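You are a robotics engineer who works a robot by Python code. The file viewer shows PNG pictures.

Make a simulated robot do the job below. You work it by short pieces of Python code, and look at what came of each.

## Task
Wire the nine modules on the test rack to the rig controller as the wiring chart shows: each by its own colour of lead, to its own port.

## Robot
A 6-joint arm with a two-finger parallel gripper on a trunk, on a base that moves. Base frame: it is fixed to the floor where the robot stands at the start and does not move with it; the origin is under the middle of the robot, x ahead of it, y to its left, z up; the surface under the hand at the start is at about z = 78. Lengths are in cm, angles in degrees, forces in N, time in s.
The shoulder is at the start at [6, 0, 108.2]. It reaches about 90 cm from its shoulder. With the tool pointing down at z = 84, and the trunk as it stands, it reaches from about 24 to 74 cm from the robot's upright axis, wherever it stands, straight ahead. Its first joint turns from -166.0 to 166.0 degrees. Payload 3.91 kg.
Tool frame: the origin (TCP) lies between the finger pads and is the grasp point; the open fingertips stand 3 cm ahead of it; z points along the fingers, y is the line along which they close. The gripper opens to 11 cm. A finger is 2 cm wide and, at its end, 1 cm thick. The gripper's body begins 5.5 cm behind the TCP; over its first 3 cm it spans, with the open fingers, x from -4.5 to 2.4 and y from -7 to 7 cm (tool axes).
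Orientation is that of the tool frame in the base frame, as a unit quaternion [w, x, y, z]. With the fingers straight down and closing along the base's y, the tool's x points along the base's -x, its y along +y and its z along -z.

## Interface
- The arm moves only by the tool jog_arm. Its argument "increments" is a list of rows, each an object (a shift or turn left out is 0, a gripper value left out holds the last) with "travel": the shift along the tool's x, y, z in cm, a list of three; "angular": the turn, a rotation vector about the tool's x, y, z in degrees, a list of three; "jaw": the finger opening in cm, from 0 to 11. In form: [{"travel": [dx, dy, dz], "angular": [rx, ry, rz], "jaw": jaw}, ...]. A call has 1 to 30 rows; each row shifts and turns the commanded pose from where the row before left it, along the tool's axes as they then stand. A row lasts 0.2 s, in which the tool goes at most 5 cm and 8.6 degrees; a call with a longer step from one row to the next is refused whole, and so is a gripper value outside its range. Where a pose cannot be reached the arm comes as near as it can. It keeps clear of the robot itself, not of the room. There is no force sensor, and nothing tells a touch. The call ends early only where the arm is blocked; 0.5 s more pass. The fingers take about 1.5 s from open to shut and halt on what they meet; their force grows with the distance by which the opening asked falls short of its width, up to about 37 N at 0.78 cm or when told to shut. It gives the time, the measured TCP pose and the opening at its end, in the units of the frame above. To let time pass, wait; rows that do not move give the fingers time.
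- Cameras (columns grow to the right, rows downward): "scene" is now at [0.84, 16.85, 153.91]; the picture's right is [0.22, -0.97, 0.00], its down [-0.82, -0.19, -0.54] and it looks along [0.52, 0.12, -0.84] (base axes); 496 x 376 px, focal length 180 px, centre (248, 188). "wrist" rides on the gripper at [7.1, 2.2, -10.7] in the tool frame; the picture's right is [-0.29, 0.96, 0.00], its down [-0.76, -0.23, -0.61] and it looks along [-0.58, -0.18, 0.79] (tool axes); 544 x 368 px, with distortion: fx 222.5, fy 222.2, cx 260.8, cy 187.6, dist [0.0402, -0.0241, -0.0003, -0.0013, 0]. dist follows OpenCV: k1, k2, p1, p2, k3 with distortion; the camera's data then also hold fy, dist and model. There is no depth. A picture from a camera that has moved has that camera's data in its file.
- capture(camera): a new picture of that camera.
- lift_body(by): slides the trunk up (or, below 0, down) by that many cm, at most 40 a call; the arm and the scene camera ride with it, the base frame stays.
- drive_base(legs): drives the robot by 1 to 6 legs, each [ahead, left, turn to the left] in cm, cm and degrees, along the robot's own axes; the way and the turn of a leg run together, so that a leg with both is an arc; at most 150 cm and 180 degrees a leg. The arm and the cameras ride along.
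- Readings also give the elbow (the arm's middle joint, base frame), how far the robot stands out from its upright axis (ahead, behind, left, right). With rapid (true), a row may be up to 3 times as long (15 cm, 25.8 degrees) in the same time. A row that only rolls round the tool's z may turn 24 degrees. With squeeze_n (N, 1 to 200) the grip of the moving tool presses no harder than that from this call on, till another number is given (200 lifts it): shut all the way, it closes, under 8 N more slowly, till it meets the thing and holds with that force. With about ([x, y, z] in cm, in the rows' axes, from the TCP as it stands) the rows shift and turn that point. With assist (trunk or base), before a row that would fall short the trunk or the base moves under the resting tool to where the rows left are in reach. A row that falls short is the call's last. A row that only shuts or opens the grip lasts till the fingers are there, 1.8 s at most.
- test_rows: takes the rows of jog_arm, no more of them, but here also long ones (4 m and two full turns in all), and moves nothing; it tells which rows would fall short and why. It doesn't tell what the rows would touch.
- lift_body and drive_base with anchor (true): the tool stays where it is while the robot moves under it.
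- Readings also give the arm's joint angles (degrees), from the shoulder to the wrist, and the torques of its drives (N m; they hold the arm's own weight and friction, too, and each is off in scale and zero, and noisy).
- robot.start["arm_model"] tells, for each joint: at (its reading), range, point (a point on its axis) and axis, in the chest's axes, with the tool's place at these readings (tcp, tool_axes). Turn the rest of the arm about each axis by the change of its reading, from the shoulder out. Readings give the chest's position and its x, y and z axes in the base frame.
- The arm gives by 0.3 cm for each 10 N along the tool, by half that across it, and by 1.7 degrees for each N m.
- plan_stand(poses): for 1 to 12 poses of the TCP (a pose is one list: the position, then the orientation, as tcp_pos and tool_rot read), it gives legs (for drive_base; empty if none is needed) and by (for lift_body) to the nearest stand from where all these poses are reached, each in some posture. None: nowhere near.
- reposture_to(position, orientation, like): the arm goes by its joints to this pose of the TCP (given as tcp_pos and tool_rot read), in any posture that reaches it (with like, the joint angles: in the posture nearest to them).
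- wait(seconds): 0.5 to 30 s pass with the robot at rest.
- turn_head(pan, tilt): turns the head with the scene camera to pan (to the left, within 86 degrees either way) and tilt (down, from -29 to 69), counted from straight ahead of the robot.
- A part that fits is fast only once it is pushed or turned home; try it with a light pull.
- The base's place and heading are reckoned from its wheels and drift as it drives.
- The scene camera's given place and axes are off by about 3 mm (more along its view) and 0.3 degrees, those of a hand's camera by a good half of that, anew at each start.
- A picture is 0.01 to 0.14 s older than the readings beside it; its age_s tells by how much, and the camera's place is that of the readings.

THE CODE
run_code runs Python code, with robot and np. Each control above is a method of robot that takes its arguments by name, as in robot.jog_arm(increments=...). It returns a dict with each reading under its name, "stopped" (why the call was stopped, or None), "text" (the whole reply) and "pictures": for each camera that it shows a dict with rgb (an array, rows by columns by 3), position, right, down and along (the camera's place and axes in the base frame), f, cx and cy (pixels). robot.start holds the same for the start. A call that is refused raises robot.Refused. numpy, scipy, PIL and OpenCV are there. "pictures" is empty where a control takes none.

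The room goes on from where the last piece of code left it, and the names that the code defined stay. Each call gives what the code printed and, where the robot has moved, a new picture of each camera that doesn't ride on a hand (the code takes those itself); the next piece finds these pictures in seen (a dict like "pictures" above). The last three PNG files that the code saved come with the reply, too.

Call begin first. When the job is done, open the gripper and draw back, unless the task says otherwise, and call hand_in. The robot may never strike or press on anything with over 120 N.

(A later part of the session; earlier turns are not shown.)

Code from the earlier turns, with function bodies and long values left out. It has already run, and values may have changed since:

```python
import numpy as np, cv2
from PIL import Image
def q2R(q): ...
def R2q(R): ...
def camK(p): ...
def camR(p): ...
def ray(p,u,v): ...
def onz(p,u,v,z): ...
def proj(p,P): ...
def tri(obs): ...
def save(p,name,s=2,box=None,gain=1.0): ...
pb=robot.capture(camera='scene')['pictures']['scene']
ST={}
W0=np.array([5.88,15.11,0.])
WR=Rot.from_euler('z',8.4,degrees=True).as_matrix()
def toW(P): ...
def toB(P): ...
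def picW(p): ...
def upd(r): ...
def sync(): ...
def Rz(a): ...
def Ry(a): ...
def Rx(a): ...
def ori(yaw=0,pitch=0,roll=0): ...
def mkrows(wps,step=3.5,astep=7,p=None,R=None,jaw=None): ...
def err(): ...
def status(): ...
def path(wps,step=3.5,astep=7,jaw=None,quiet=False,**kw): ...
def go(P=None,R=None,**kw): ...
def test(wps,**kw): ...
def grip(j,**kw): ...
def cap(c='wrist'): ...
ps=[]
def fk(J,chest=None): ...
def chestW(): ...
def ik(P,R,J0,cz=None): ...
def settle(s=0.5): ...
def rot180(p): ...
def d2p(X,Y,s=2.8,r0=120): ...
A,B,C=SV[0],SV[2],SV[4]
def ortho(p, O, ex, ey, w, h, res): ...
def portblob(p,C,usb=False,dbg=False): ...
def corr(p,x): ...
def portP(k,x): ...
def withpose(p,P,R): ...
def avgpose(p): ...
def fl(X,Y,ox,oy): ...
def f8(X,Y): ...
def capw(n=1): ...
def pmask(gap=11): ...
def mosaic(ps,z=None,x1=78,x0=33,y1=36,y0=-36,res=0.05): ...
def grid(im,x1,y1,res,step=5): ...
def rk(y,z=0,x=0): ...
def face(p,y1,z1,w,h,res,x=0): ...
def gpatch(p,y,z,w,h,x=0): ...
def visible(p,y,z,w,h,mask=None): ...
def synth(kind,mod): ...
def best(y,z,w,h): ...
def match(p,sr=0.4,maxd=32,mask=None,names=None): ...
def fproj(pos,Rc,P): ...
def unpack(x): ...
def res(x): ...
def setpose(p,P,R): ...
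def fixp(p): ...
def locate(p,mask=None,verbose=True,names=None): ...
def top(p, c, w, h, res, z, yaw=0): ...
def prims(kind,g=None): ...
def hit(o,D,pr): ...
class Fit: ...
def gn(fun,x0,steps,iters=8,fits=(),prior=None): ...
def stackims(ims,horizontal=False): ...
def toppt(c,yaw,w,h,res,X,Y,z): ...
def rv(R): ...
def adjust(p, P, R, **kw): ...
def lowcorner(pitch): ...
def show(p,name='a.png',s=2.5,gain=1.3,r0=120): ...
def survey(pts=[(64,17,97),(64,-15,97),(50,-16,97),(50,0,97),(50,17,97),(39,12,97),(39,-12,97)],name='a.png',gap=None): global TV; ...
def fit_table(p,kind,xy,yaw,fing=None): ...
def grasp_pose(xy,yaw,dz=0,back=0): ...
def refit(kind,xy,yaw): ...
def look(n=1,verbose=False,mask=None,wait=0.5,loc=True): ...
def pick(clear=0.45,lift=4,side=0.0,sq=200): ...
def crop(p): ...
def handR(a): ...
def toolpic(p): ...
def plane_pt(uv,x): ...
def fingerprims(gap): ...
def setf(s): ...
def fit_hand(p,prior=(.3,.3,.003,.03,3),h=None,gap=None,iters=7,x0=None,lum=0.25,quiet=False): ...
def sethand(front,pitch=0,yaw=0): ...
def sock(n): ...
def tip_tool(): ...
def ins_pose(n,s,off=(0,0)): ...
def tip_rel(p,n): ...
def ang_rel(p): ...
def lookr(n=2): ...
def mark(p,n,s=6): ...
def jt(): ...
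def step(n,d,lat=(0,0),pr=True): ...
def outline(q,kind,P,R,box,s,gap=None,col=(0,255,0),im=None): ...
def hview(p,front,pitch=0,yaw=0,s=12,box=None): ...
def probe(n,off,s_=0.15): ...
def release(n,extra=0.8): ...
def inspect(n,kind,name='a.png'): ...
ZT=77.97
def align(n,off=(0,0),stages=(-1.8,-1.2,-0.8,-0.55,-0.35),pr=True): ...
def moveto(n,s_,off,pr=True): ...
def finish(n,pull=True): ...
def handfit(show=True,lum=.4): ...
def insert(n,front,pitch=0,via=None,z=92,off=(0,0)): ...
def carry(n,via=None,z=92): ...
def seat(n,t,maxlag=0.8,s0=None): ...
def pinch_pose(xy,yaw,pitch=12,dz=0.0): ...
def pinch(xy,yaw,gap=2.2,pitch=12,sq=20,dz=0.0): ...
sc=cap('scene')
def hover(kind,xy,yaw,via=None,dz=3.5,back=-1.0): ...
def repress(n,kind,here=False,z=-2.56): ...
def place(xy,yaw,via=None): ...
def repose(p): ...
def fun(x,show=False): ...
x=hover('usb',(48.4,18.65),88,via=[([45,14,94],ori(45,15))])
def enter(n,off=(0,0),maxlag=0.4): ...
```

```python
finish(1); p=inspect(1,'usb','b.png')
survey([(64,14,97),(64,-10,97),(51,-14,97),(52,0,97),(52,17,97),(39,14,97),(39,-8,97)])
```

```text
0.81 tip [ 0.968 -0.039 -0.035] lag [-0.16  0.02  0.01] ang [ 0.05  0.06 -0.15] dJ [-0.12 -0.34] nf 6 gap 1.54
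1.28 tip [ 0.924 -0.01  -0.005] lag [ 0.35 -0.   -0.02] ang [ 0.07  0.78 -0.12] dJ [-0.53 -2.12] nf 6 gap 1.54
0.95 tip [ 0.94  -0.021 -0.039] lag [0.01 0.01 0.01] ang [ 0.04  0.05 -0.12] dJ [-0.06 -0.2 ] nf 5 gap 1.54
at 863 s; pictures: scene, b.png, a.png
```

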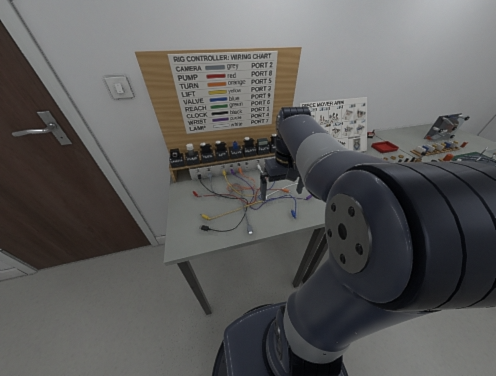

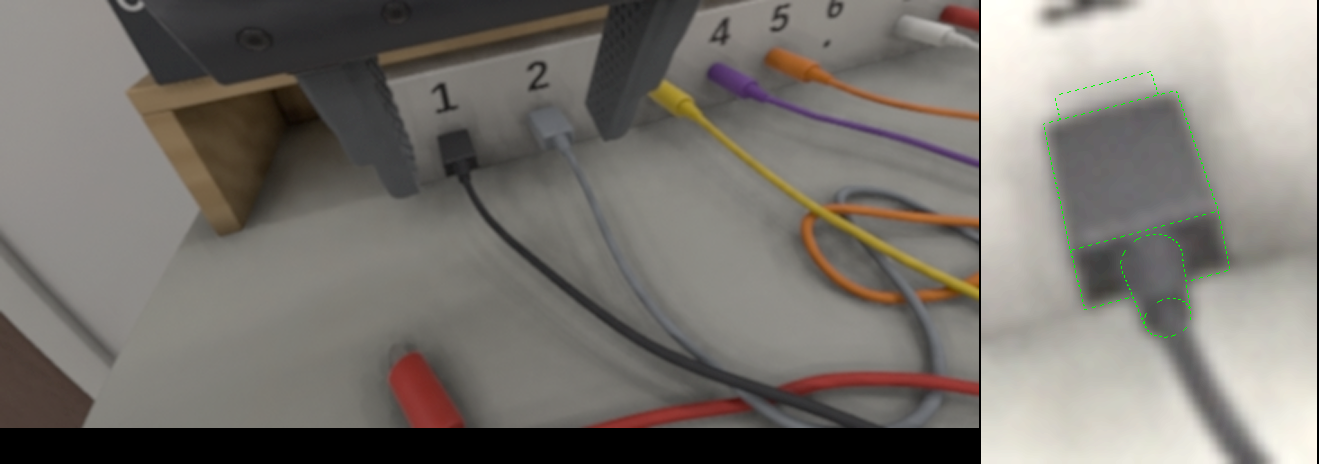

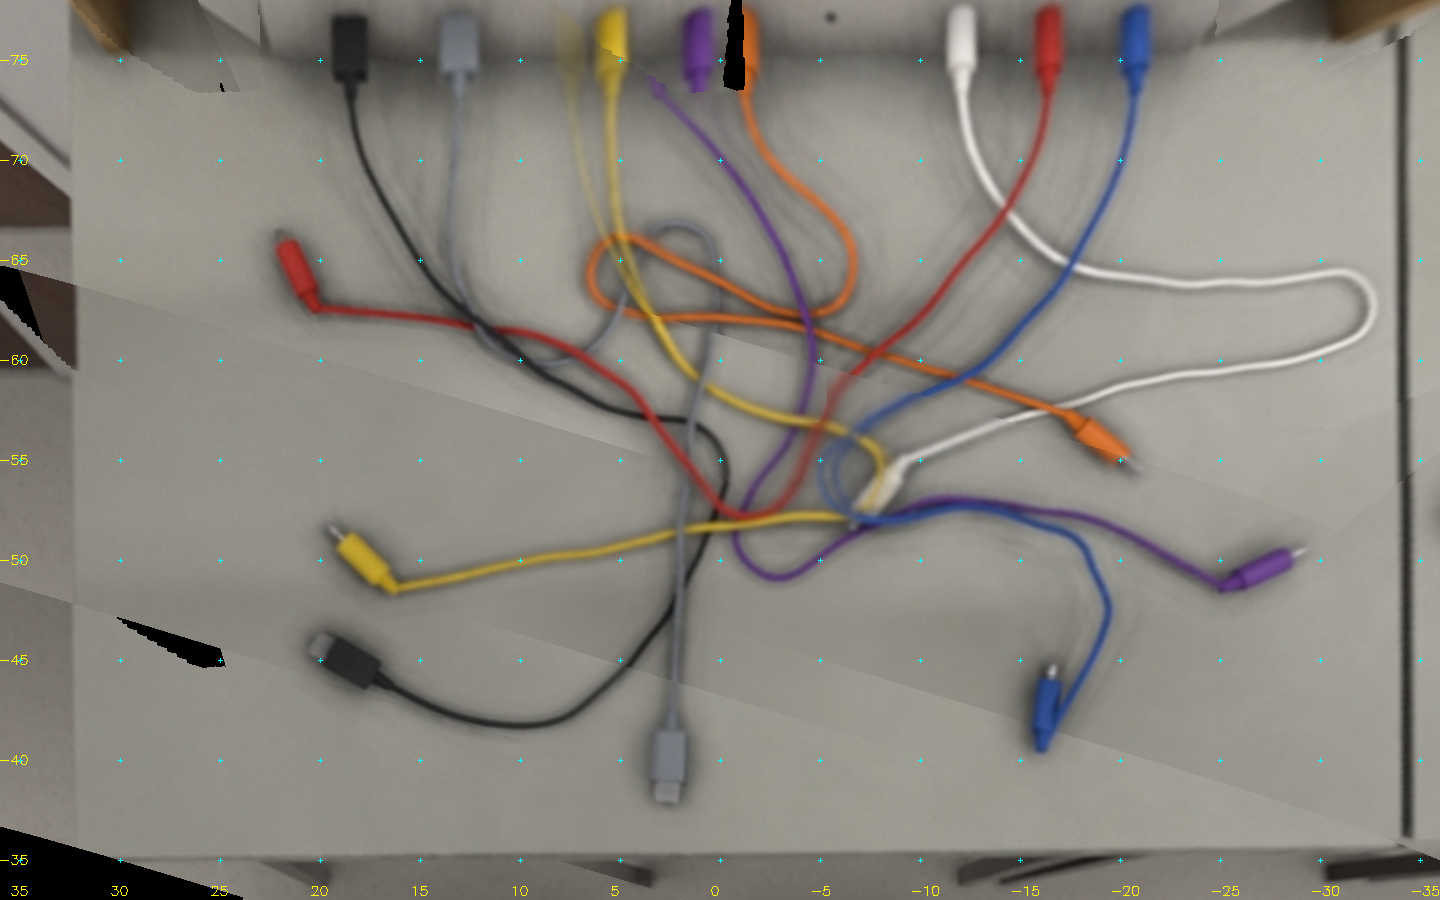

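```python
for nm,uv in (('corner',(449/2,352/2)),('doorL',(490/2,388/2)),('doorR',(586/2,465/2)),('leftwall',(0,555/2))):
    print(nm,onz(pb,*uv,0).round(0)) if isinstance(pb,dict) and pb['rgb'].shape[1]==496 else print('pb lost')
for nm,uv in (('desk leg',(1120/3,847/3)),('cab',(1125/3,592/3)),('tbl leg',(942/3,628/3)),('wall',(800/3,545/3)),('leg2',(628/3,768/3))):
    print(nm,onz(ps[1],*uv,0).round(0))
ims=[]
for y in (15,-15):
    go([58,y,108],ori(0,20),quiet=True); go([66,y,108],ori(0,28),quiet=True); q=look(2,loc=False); ims.append(q['rgb'][::-1,::-1][130:])
save(np.vstack(ims),'a.png',2.4,gain=1.4)
go([45,-5,108],ori(0,20))
```

```text
corner [ 75. 224.   0.]
doorL [ 82. 175.   0.]
doorR [96. 98.  0.]
leftwall [-150.  187.    0.]
desk leg [-109.  -82.    0.]
cab [-172. -207.    0.]
tbl leg [ -80. -175.    0.]
wall [ -19. -238.    0.]
leg2 [ 40. -98.   0.]
t 874.6 p [ 45.46  -4.54 108.13] err [0.46 0.46 0.13] [-0.3 -0.4 -0.3] gap 11.01 J [7.2, 3.3, 0.0, 74.2, 2.3, 82.1, -7.1] stop None
at 875 s; pictures: scene, a.png
```

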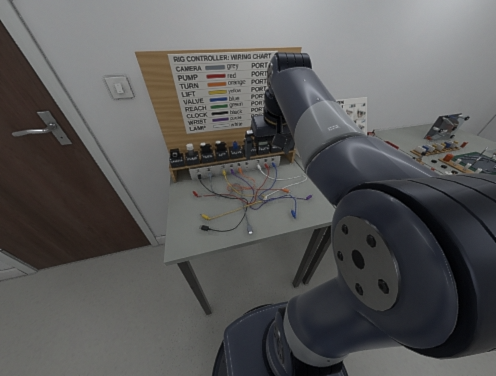

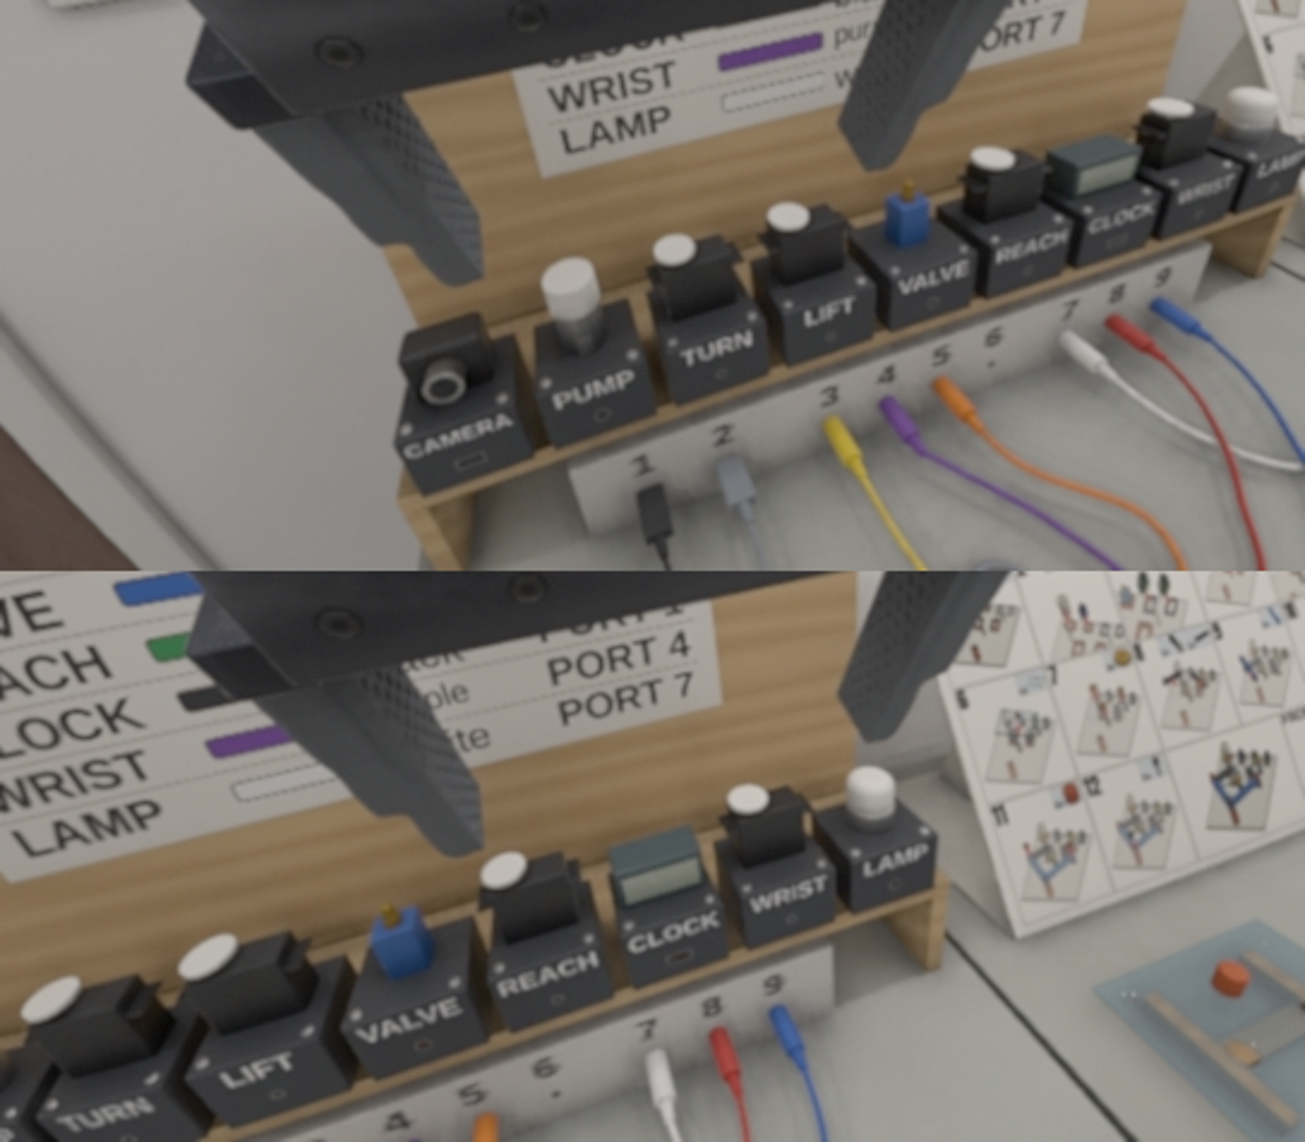

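```python
go([40,-8,100],ori(0,10),quiet=True)
r=upd(robot.lift_body(by=22)); sync(); status()
go([33,-14,116],ori(0,0)); print(ST['r']['stands out'])
r=upd(robot.drive_base(legs=[[-12,0,0],[0,85,0]])); sync(); print(r['robot x, y, heading'],r['stopped'])
robot.turn_head(pan=-35,tilt=45); s1=cap('scene'); save(s1,'a.png',2.5,gain=1.3)
r=upd(robot.drive_base(legs=[[0,0,170]])); sync(); print(r['robot x, y, heading'],r['stopped'])
robot.turn_head(pan=0,tilt=35); s2=cap('scene'); save(s2,'b.png',2.5,gain=1.3)
robot.turn_head(pan=60,tilt=35); s3=cap('scene'); save(s3,'c.png',2.5,gain=1.3)
```

```text
t 878.9 p [ 40.33  -7.82 122.02] err [0. 0. 0.] [0. 0. 0.] gap 11.01 J [13.4, 1.9, 0.0, 87.1, 1.9, 81.3, -13.7] stop None
t 880.2 p [ 33.05 -14.17 115.91] err [ 0.05 -0.17 -0.09] [ 0.2 -0.2  0.1] gap 11.01 J [27.0, 1.1, 0.0, 97.7, 0.2, 81.1, -27.2] stop None
[38.3, 29.6, 29.6, 29.6]
[-17.05, 96.84, 7.1] None
[-17.57, 96.61, 168.7] None
at 897 s; pictures: scene, a.png, b.png, c.png
```

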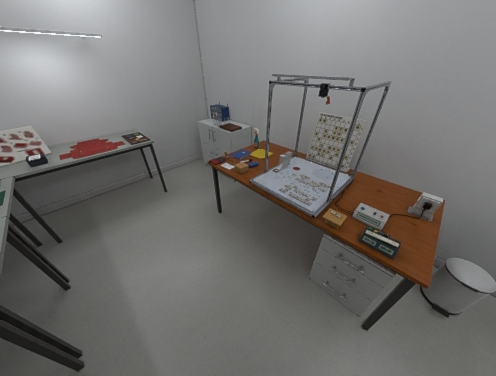

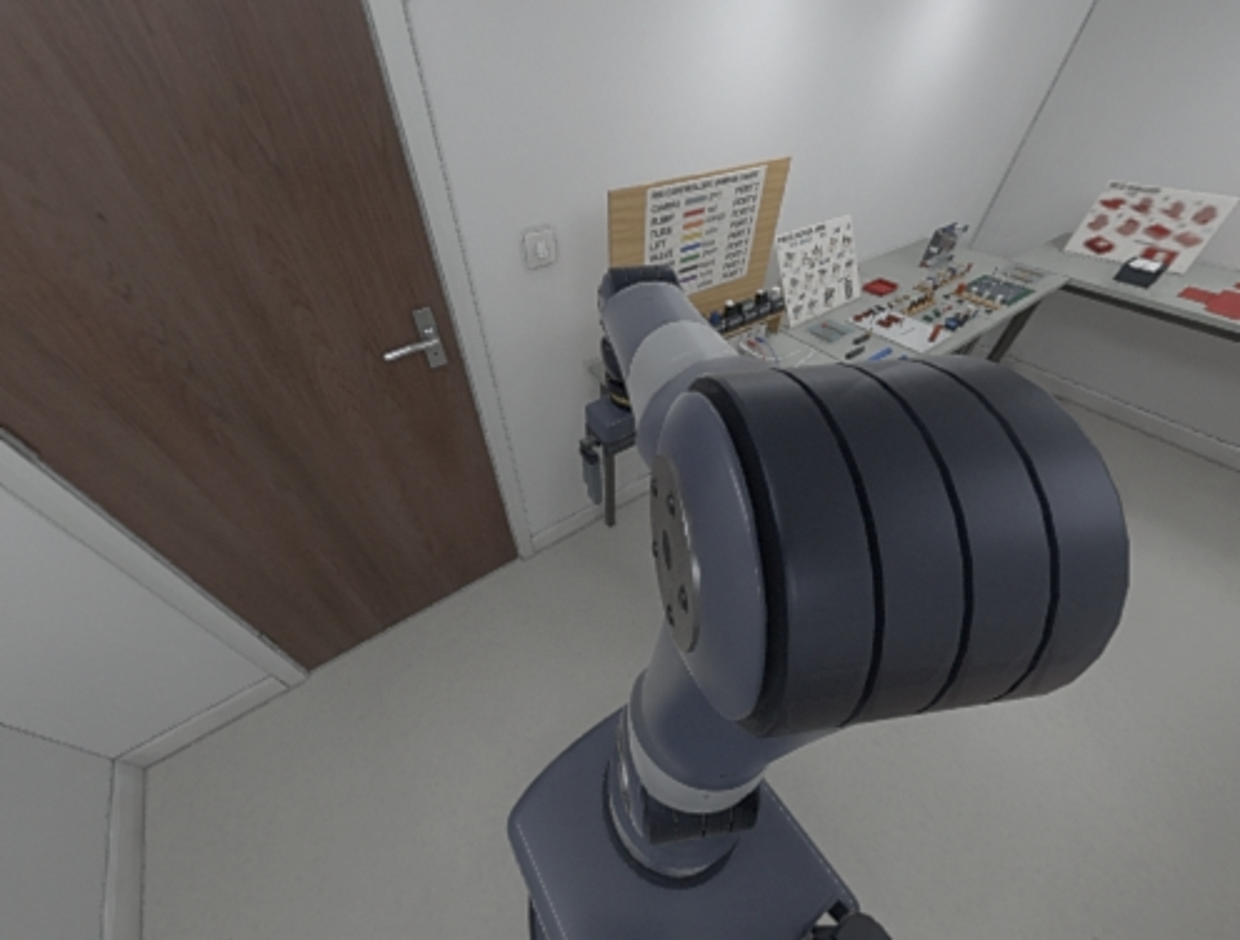

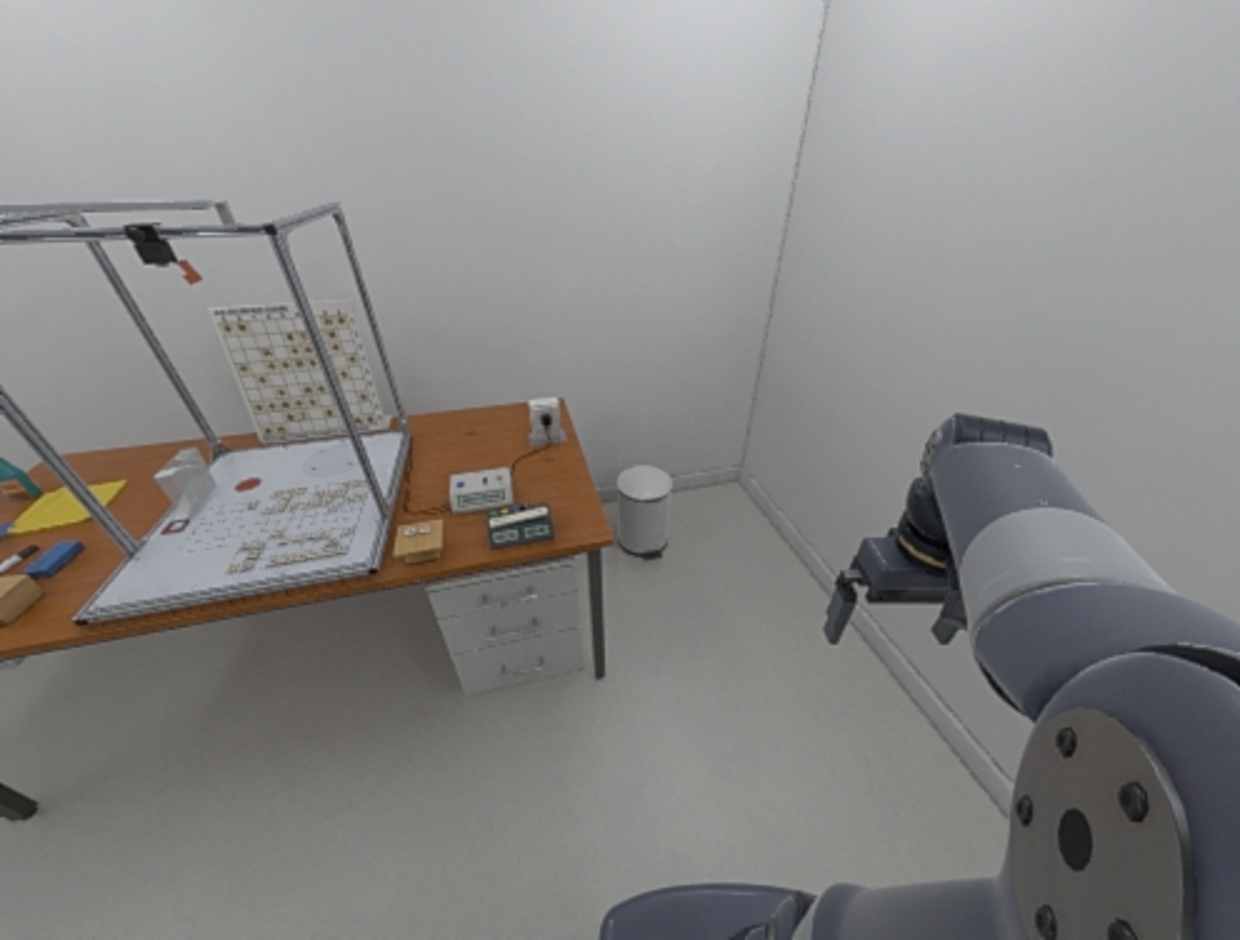

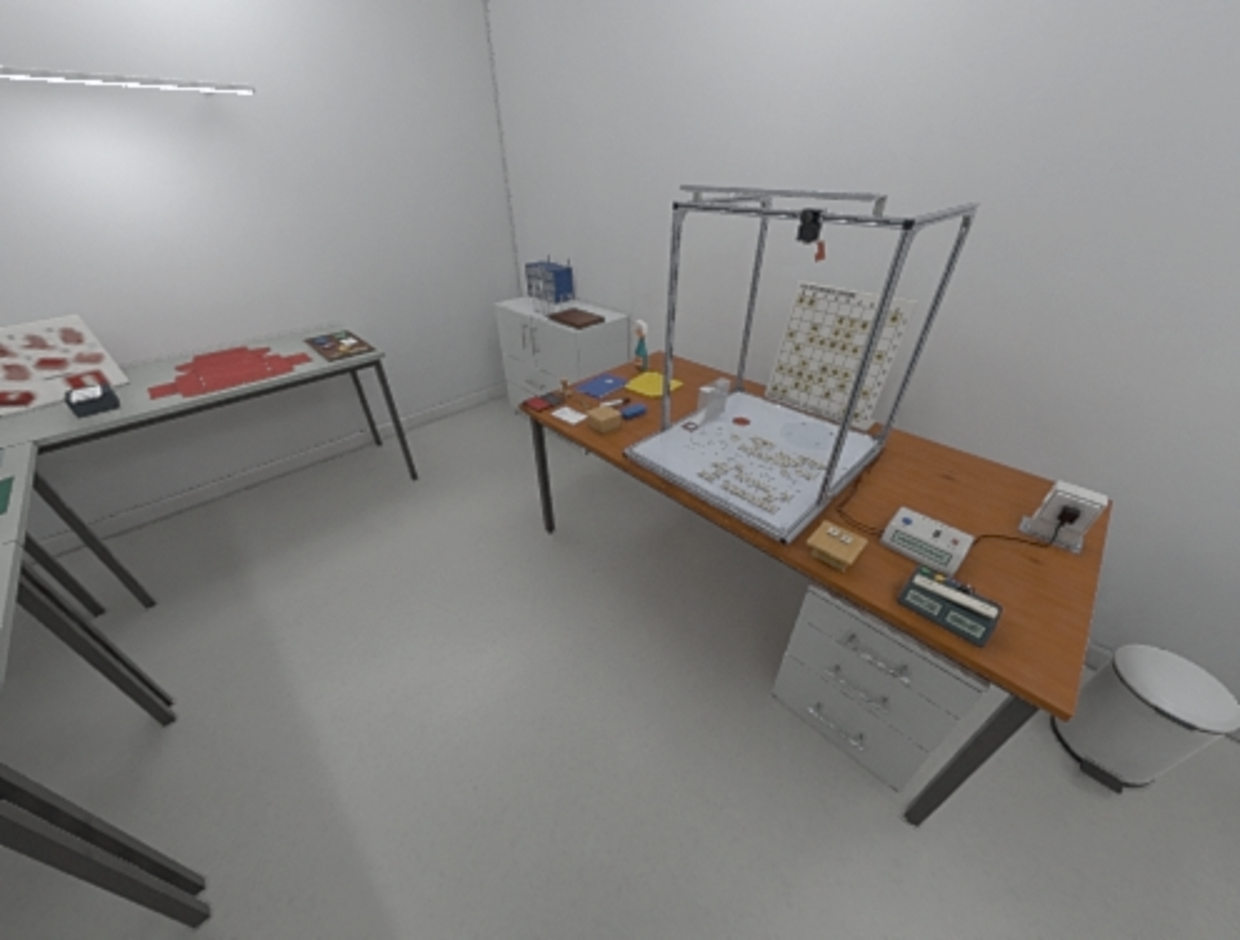

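```python
def basepose():
    x,y,h=ST['r']['robot x, y, heading']; P=toW([x,y,0]); return P[0],P[1],(h-8.4+180)%360-180
def turn_to(h):
    d=(h-basepose()[2]+180)%360-180; r=upd(robot.drive_base(legs=[[0,0,float(d)]])); sync(); assert not r['stopped'],r['text']
def shift_to(x,y):
    bx,by,h=basepose(); d=Rz(h).T@[x-bx,y-by,0]; r=upd(robot.drive_base(legs=[[float(d[0]),float(d[1]),0]])); sync(); assert not r['stopped'],r['text']
turn_to(-90); turn_to(-90); print(basepose())
shift_to(20,100); print(basepose())
robot.turn_head(pan=20,tilt=50); s1=cap('scene'); save(s1,'a.png',2.5,gain=1.4)
print(onz(s1,248,188,78))
```

```text
(np.float64(-10.91900137685136), np.float64(84.11746494594519), -90.10000000000001)
(np.float64(19.4734195261001), np.float64(99.56334632765464), -89.7)
[59.48501207 38.08078238 78.        ]
at 906 s; pictures: scene, a.png
```

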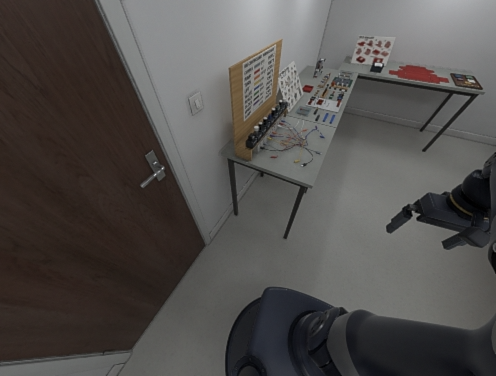

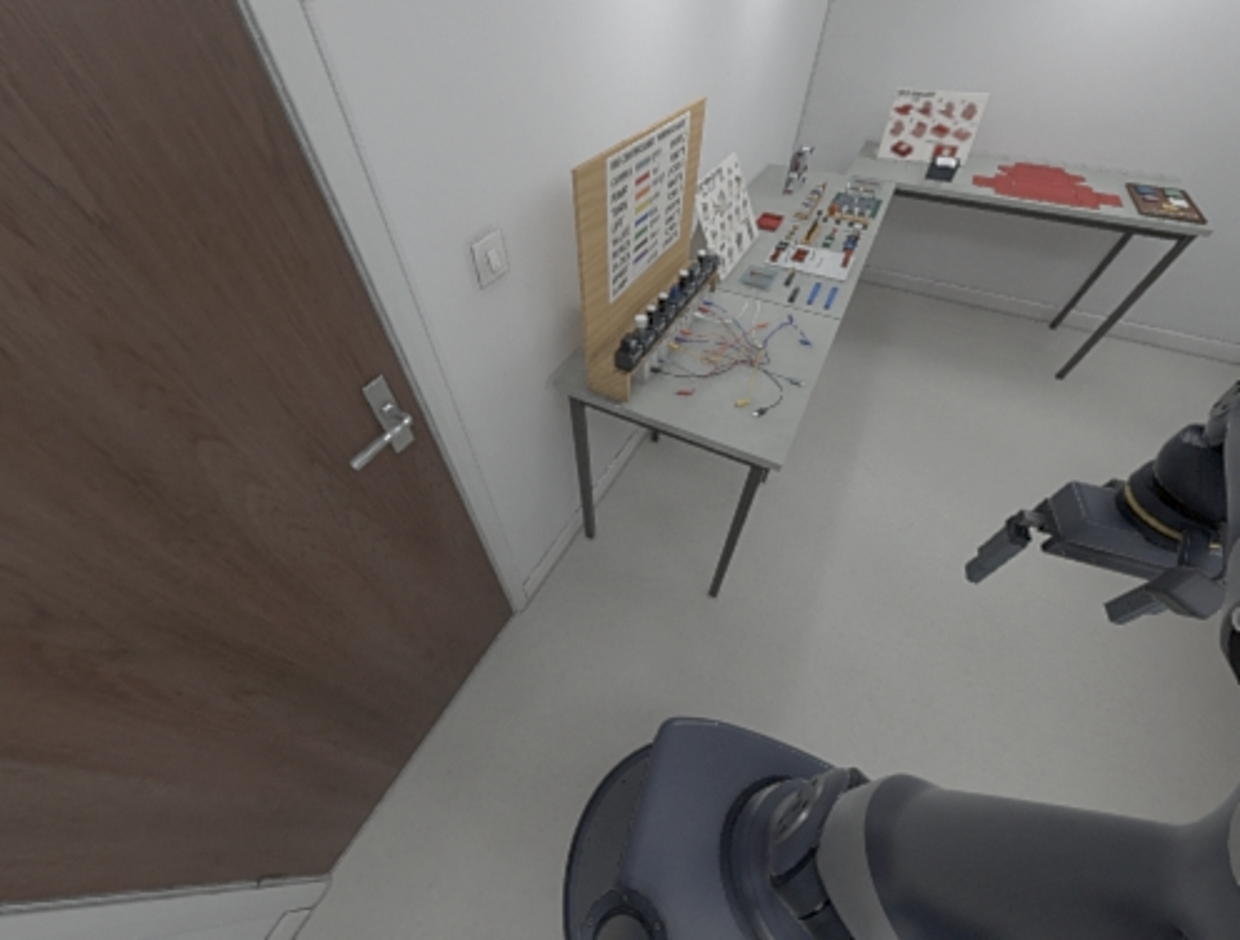

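```python
for nm,uv,z in (('front corner',(780,466),78),('rear corner',(550,380),78),('board',(588,388),78),('wall',(512,613),0),('wall2',(328,875),0),('handle',(355,465),100)):
    print(nm,onz(s1,uv[0]/2.5,uv[1]/2.5,z).round(0))
shift_to(50,100); print(basepose())
robot.turn_head(pan=10,tilt=50); s1=cap('scene'); save(s1,'a.png',2.5,gain=1.4)
print(ST['p'],rv(ST['R']@ori(-90,0).T))
```

```text
front corner [26. 25. 78.]
rear corner [88. 15. 78.]
board [77. 15. 78.]
wall [95. 52.  0.]
wall2 [106. 129.   0.]
handle [ 93.  69. 100.]
(np.float64(49.444264735003244), np.float64(99.96947126405597), -89.9)
[ 35.4413883   66.81943127 116.1       ] [-0.16164854  0.01187073  0.19851026]
at 910 s; pictures: scene, a.png
```

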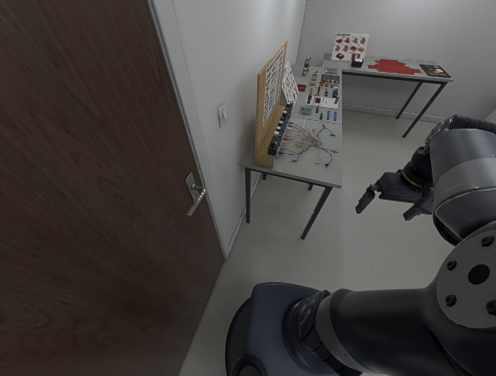

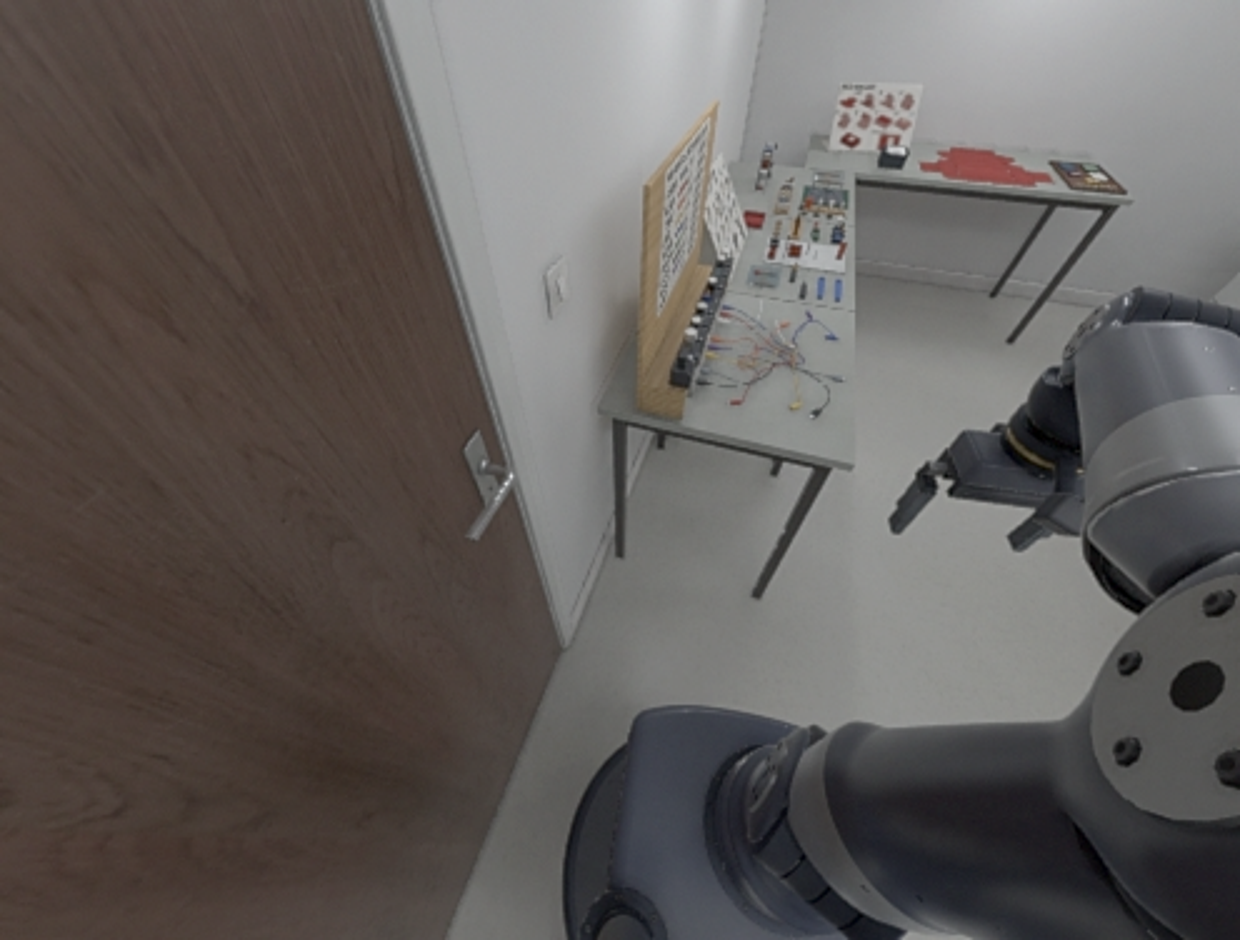

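```python
wps=[([55,55,118],ori(-95,20)),([78.5,42,114],ori(-99,35))]
test(wps); path(wps,jaw=5,step=2.5); q=look(3,loc=False); show(q,'a.png',s=2.6,gain=1.6,r0=110)
```

```text
every row is in reach
t 915.0 p [ 78.69  42.16 113.9 ] err [ 0.19  0.16 -0.1 ] [0.2 0.2 0.1] gap 5.05 J [-37.6, 34.9, 0.0, 65.2, -29.3, 58.0, 57.5] stop None
at 916 s; pictures: scene, a.png
```

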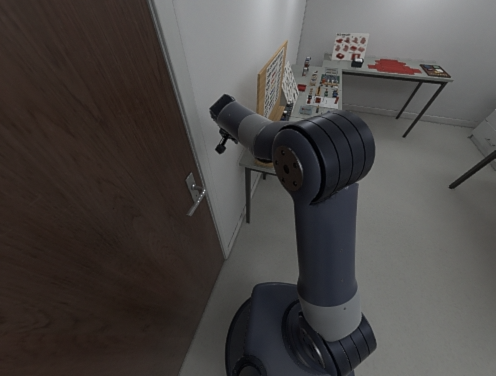

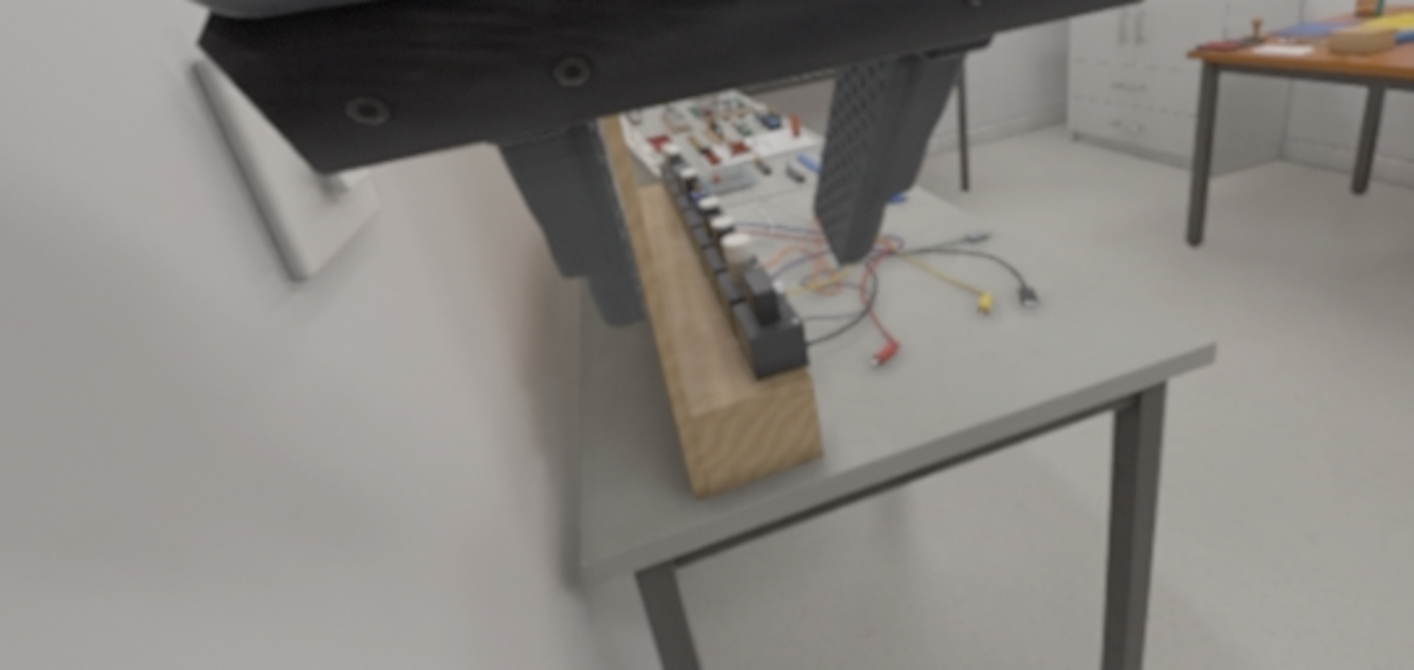

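```python
go([79.3,42,114],ori(-99,46),jaw=9); q=look(3,loc=False); show(q,'a.png',s=2.6,gain=1.6,r0=110)
path([([55,55,118],ori(-95,20)),([35.4,66.8,116],ori(-90,0))],jaw=11,step=3)
```

```text
t 916.4 p [ 79.32  42.16 114.05] err [0.02 0.16 0.05] [ 0.  -0.1 -0.1] gap 9.03 J [-40.9, 33.7, 0.0, 71.8, -45.2, 50.7, 72.2] stop None
t 921.4 p [ 35.41  66.71 115.88] err [ 0.01 -0.09 -0.12] [-0.1  0.2  0.1] gap 10.99 J [26.8, 1.2, 0.0, 97.6, 0.0, 81.1, -26.9] stop None
at 921 s; pictures: scene, a.png
```

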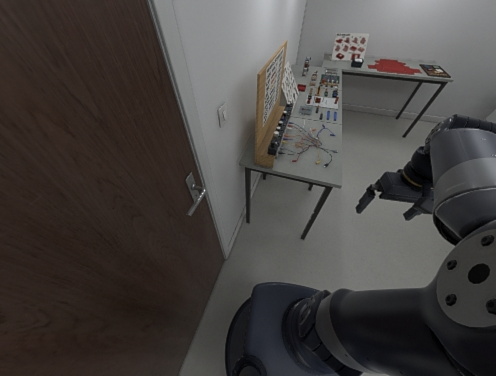

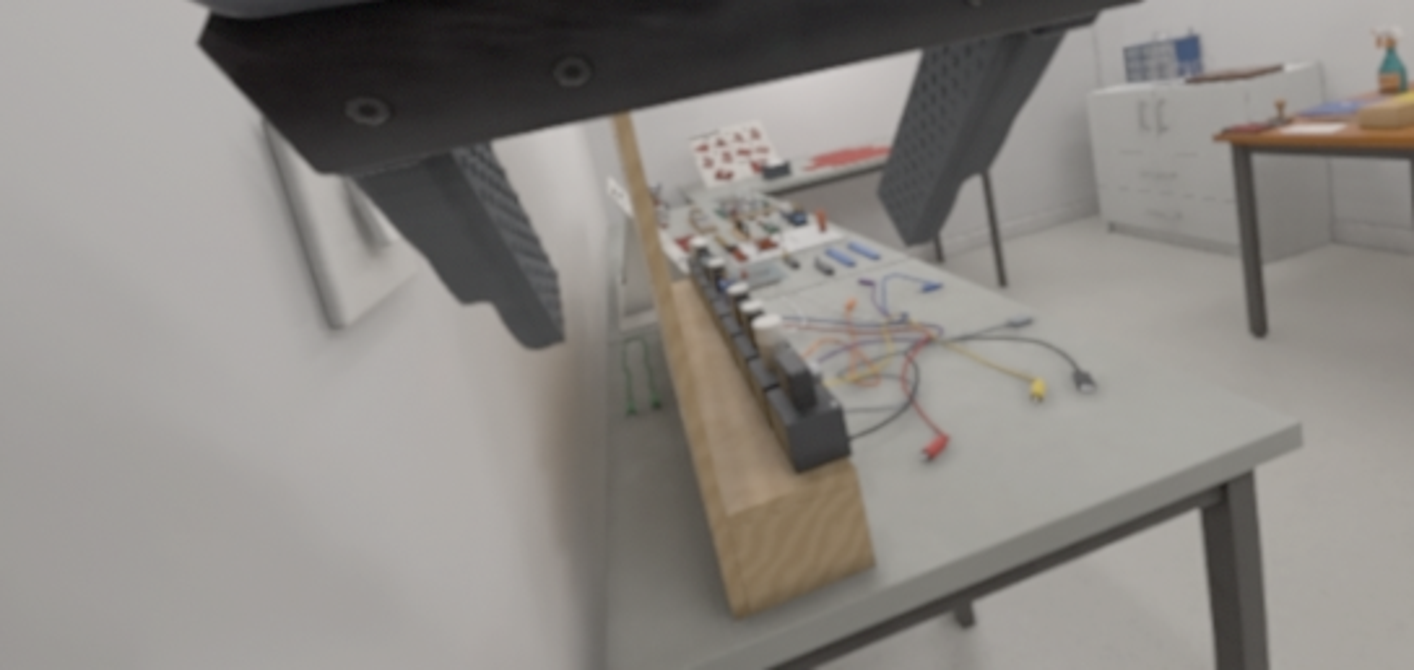

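```python
qg=q
def dp(X,Y): return d2p(X,Y,2.6,110)
known={'red':((936,447),(64.8,21.3)),'yellow':((1037,388),(50.0,18.0)),'black':((1084,379),(45,18.3)),'grey':((1019,323),(40.3,2.5)),'blue':((931,287),(42.8,-16.3)),'purple':((866,283),(49.6,-27.3)),'orange':((851,305),(56,-19.2)),'corner':((1302,422),(35.2,32.2))}
A_=np.array([onz(qg,*dp(*v[0]),ZT+(0 if k=='corner' else .5))[:2] for k,v in known.items()]); B_=np.array([v[1] for v in known.values()])
def rigid(A_,B_):
    a,b=A_.mean(0),B_.mean(0); H=(A_-a).T@(B_-b); th=np.arctan2(H[0,1]-H[1,0],H[0,0]+H[1,1]); R=Rz(np.degrees(th))[:2,:2]; return np.degrees(th),b-R@a,(A_-a)@R.T+b-B_
th,tt,e=rigid(A_,B_); print(th,tt,e.round(1).tolist())
def xf(p,th,tt):
    q=dict(p); R=Rz(th); q['position']=R@p['position']+np.r_[tt,0]
    for k in ('right','down','along'): q[k]=R@p[k]
    if 'tcp' in p: q['tcp']=R@p['tcp']+np.r_[tt,0]; q['R']=R@p['R']
    return q
qw=xf(qg,th,tt); print('cam',qw['position'])
for nm,uv in (('plugL',(631,412)),('plugR',(657,405)),('loop',(633,339)),('board rear',(736,616)),('rack front',(875,565)),('edge near',(606,660)),('edge far',(609,345)),('seam',(612,333))):
    print(nm,onz(qw,*dp(*uv),ZT+.2).round(1))
c=qg['rgb'][::-1,::-1][160:290,205:295]
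im=ortho(qw,[104,36,ZT+.2],[0,-1,0],[-1,0,0],100,30,0.08); save(grid(im,104,36,.08),'b.png',1,gain=1.3)
save(c,'a.png',8,gain=1.3)
```

```text
8.939813217560244 [13.68405986  5.08852127] [[-0.3, -0.0], [-0.2, -0.6], [-0.3, 0.2], [0.5, 0.4], [-0.5, -0.8], [0.2, 0.1], [0.3, 0.1], [0.3, 0.7]]
cam [ 87.73114853  72.06020022 115.9471991 ]
plugL [94.7 -5.6 78.2]
plugR [91.1 -5.3 78.2]
loop [ 93.7 -33.   78.2]
board rear [87.5 31.4 78.2]
rack front [76.  31.5 78.2]
edge near [97.4 30.9 78.2]
edge far [ 98.1 -33.4  78.2]
seam [ 97.6 -39.4  78.2]
at 921 s; pictures: b.png, a.png
```

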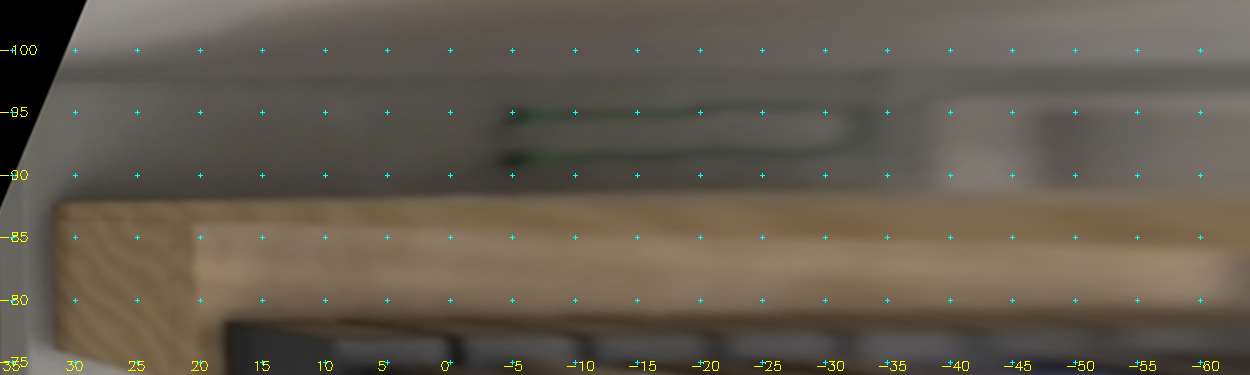

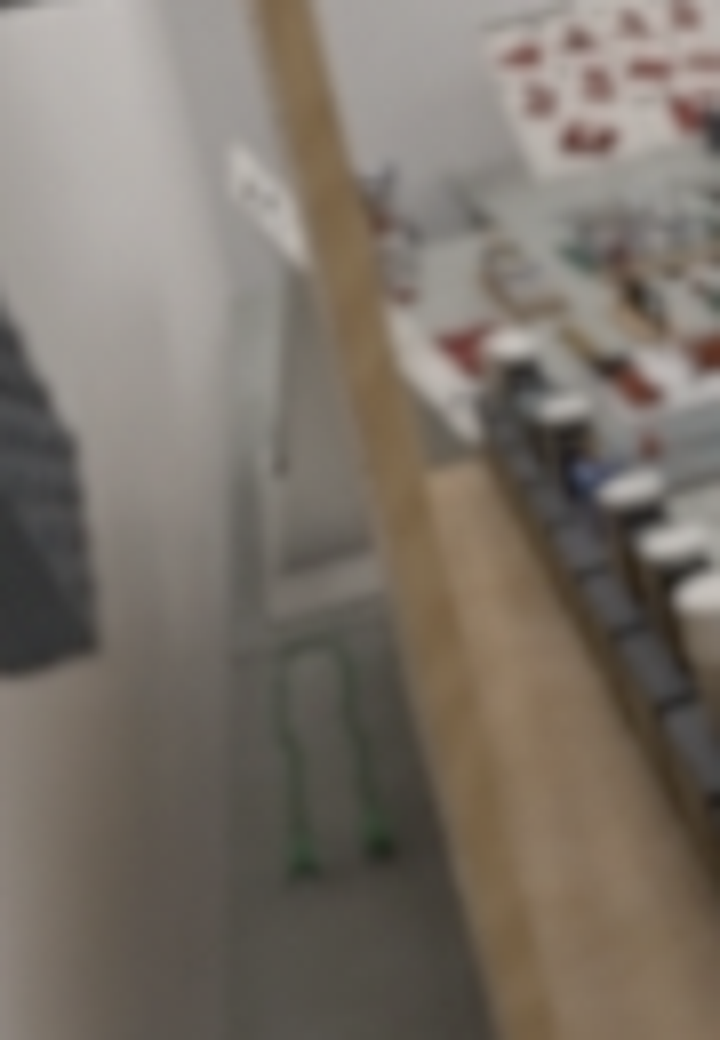

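```python
p0w=picW(robot.start['pictures']['scene']); s1w=xf(s1,th,tt)
print('switch',tri([(p0w,181.3,50),(sc,119.5,88),(s1w,556/2.5,287/2.5)]))
print('board TL',tri([(p0w,170+152/6,15+68/6),(sc,135.5,51),(s1w,651/2.5,185/2.5)]))
print('board TR',tri([(p0w,170+1112/6,15+90/6),(sc,301,46.5),(s1w,718/2.5,102/2.5)]))
print('card TL',tri([(p0w,170+1040/6,15+430/6),(sc,301,101.5),(s1w,718/2.5,155/2.5)]))
print('card BL',onz(C,*d2p(950,315),ZT),onz(B,*d2p(1310,210),ZT) if isinstance(B,dict) else None,'foot rear',onz(C,*d2p(833,203),ZT))
tc=toolpic(qg)
def onplane(p,uv,ax,val):
    r=ray(p,*uv); o=p['position']; return o+r*(val-o[ax])/r[ax]
for nm,uv in (('rail L front',(305,445)),('rail L back',(195,315)),('rail R back',(1180,150)),('housing L',(225,290)),('housing L2',(0,55)),('housing R',(1190,115)),('housing R2',(1258,0))):
    print(nm,onplane(tc,d2p(*uv,2.5,0),0,2.4).round(1))
```

```text
switch (array([ 99.18039287,  43.8669334 , 114.66122315]), [array([0.7, 0.8]), array([-1. ,  0.1]), array([-0.3, -0.9])])
board TL (array([ 86.21780521,  30.24312545, 127.91712873]), [array([1. , 0.5]), array([-1.3,  0.4]), array([ 0. , -0.7])])
board TR (array([ 86.94507491, -32.22672815, 127.87820509]), [array([0.4, 0.8]), array([-1. ,  0.8]), array([ 0.2, -1. ])])
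card TL (array([ 84.43954646, -35.94611183, 110.29843231]), [array([ 2.7, -5. ]), array([ 1.5, -6.6]), array([0.5, 8.2])])
card BL [ 77.15671866 -38.89456689  77.97      ] [ 77.26245937 -39.2500043   77.97      ] foot rear [ 95.23869871 -38.36449901  77.97      ]
rail L front [ 2.4  5.5 -5.5]
rail L back [ 2.4  5.5 -7.4]
rail R back [ 2.4 -5.4 -7.4]
housing L [ 2.4  5.1 -7.6]
housing L2 [ 2.4  5.4 -9.5]
housing R [ 2.4 -5.2 -7.8]
housing R2 [ 2.4 -5.2 -9. ]
at 921 s; pictures: none, as the robot has not moved
```

```python
def reframe(th,tt,dz=0):
    global W0,WR
    t3=np.r_[tt,dz]; WR=WR@Rz(-th); W0=W0-WR@t3
    ST['cp']=Rz(th)@ST['cp']+t3; ST['cR']=Rz(th)@ST['cR']; upd(ST['r'])
def basepose():
    x,y,h=ST['r']['robot x, y, heading']; P=toW([x,y,0]); return round(float(P[0]),1),round(float(P[1]),1),round(float((h-rv(WR)[2]+180)%360-180),1)
reframe(th,tt); print(basepose())
shift_to(-15,105); turn_to(0); print(basepose()); shift_to(-20,40); shift_to(-18,-25); print(basepose())
robot.turn_head(pan=0,tilt=42); s1=cap('scene'); save(s1,'a.png',3,gain=1.3)
```

```text
(47.0, 111.5, -81.0)
(-14.9, 104.8, -3.0)
(-17.7, -25.4, -3.0)
at 937 s; pictures: scene, a.png
```

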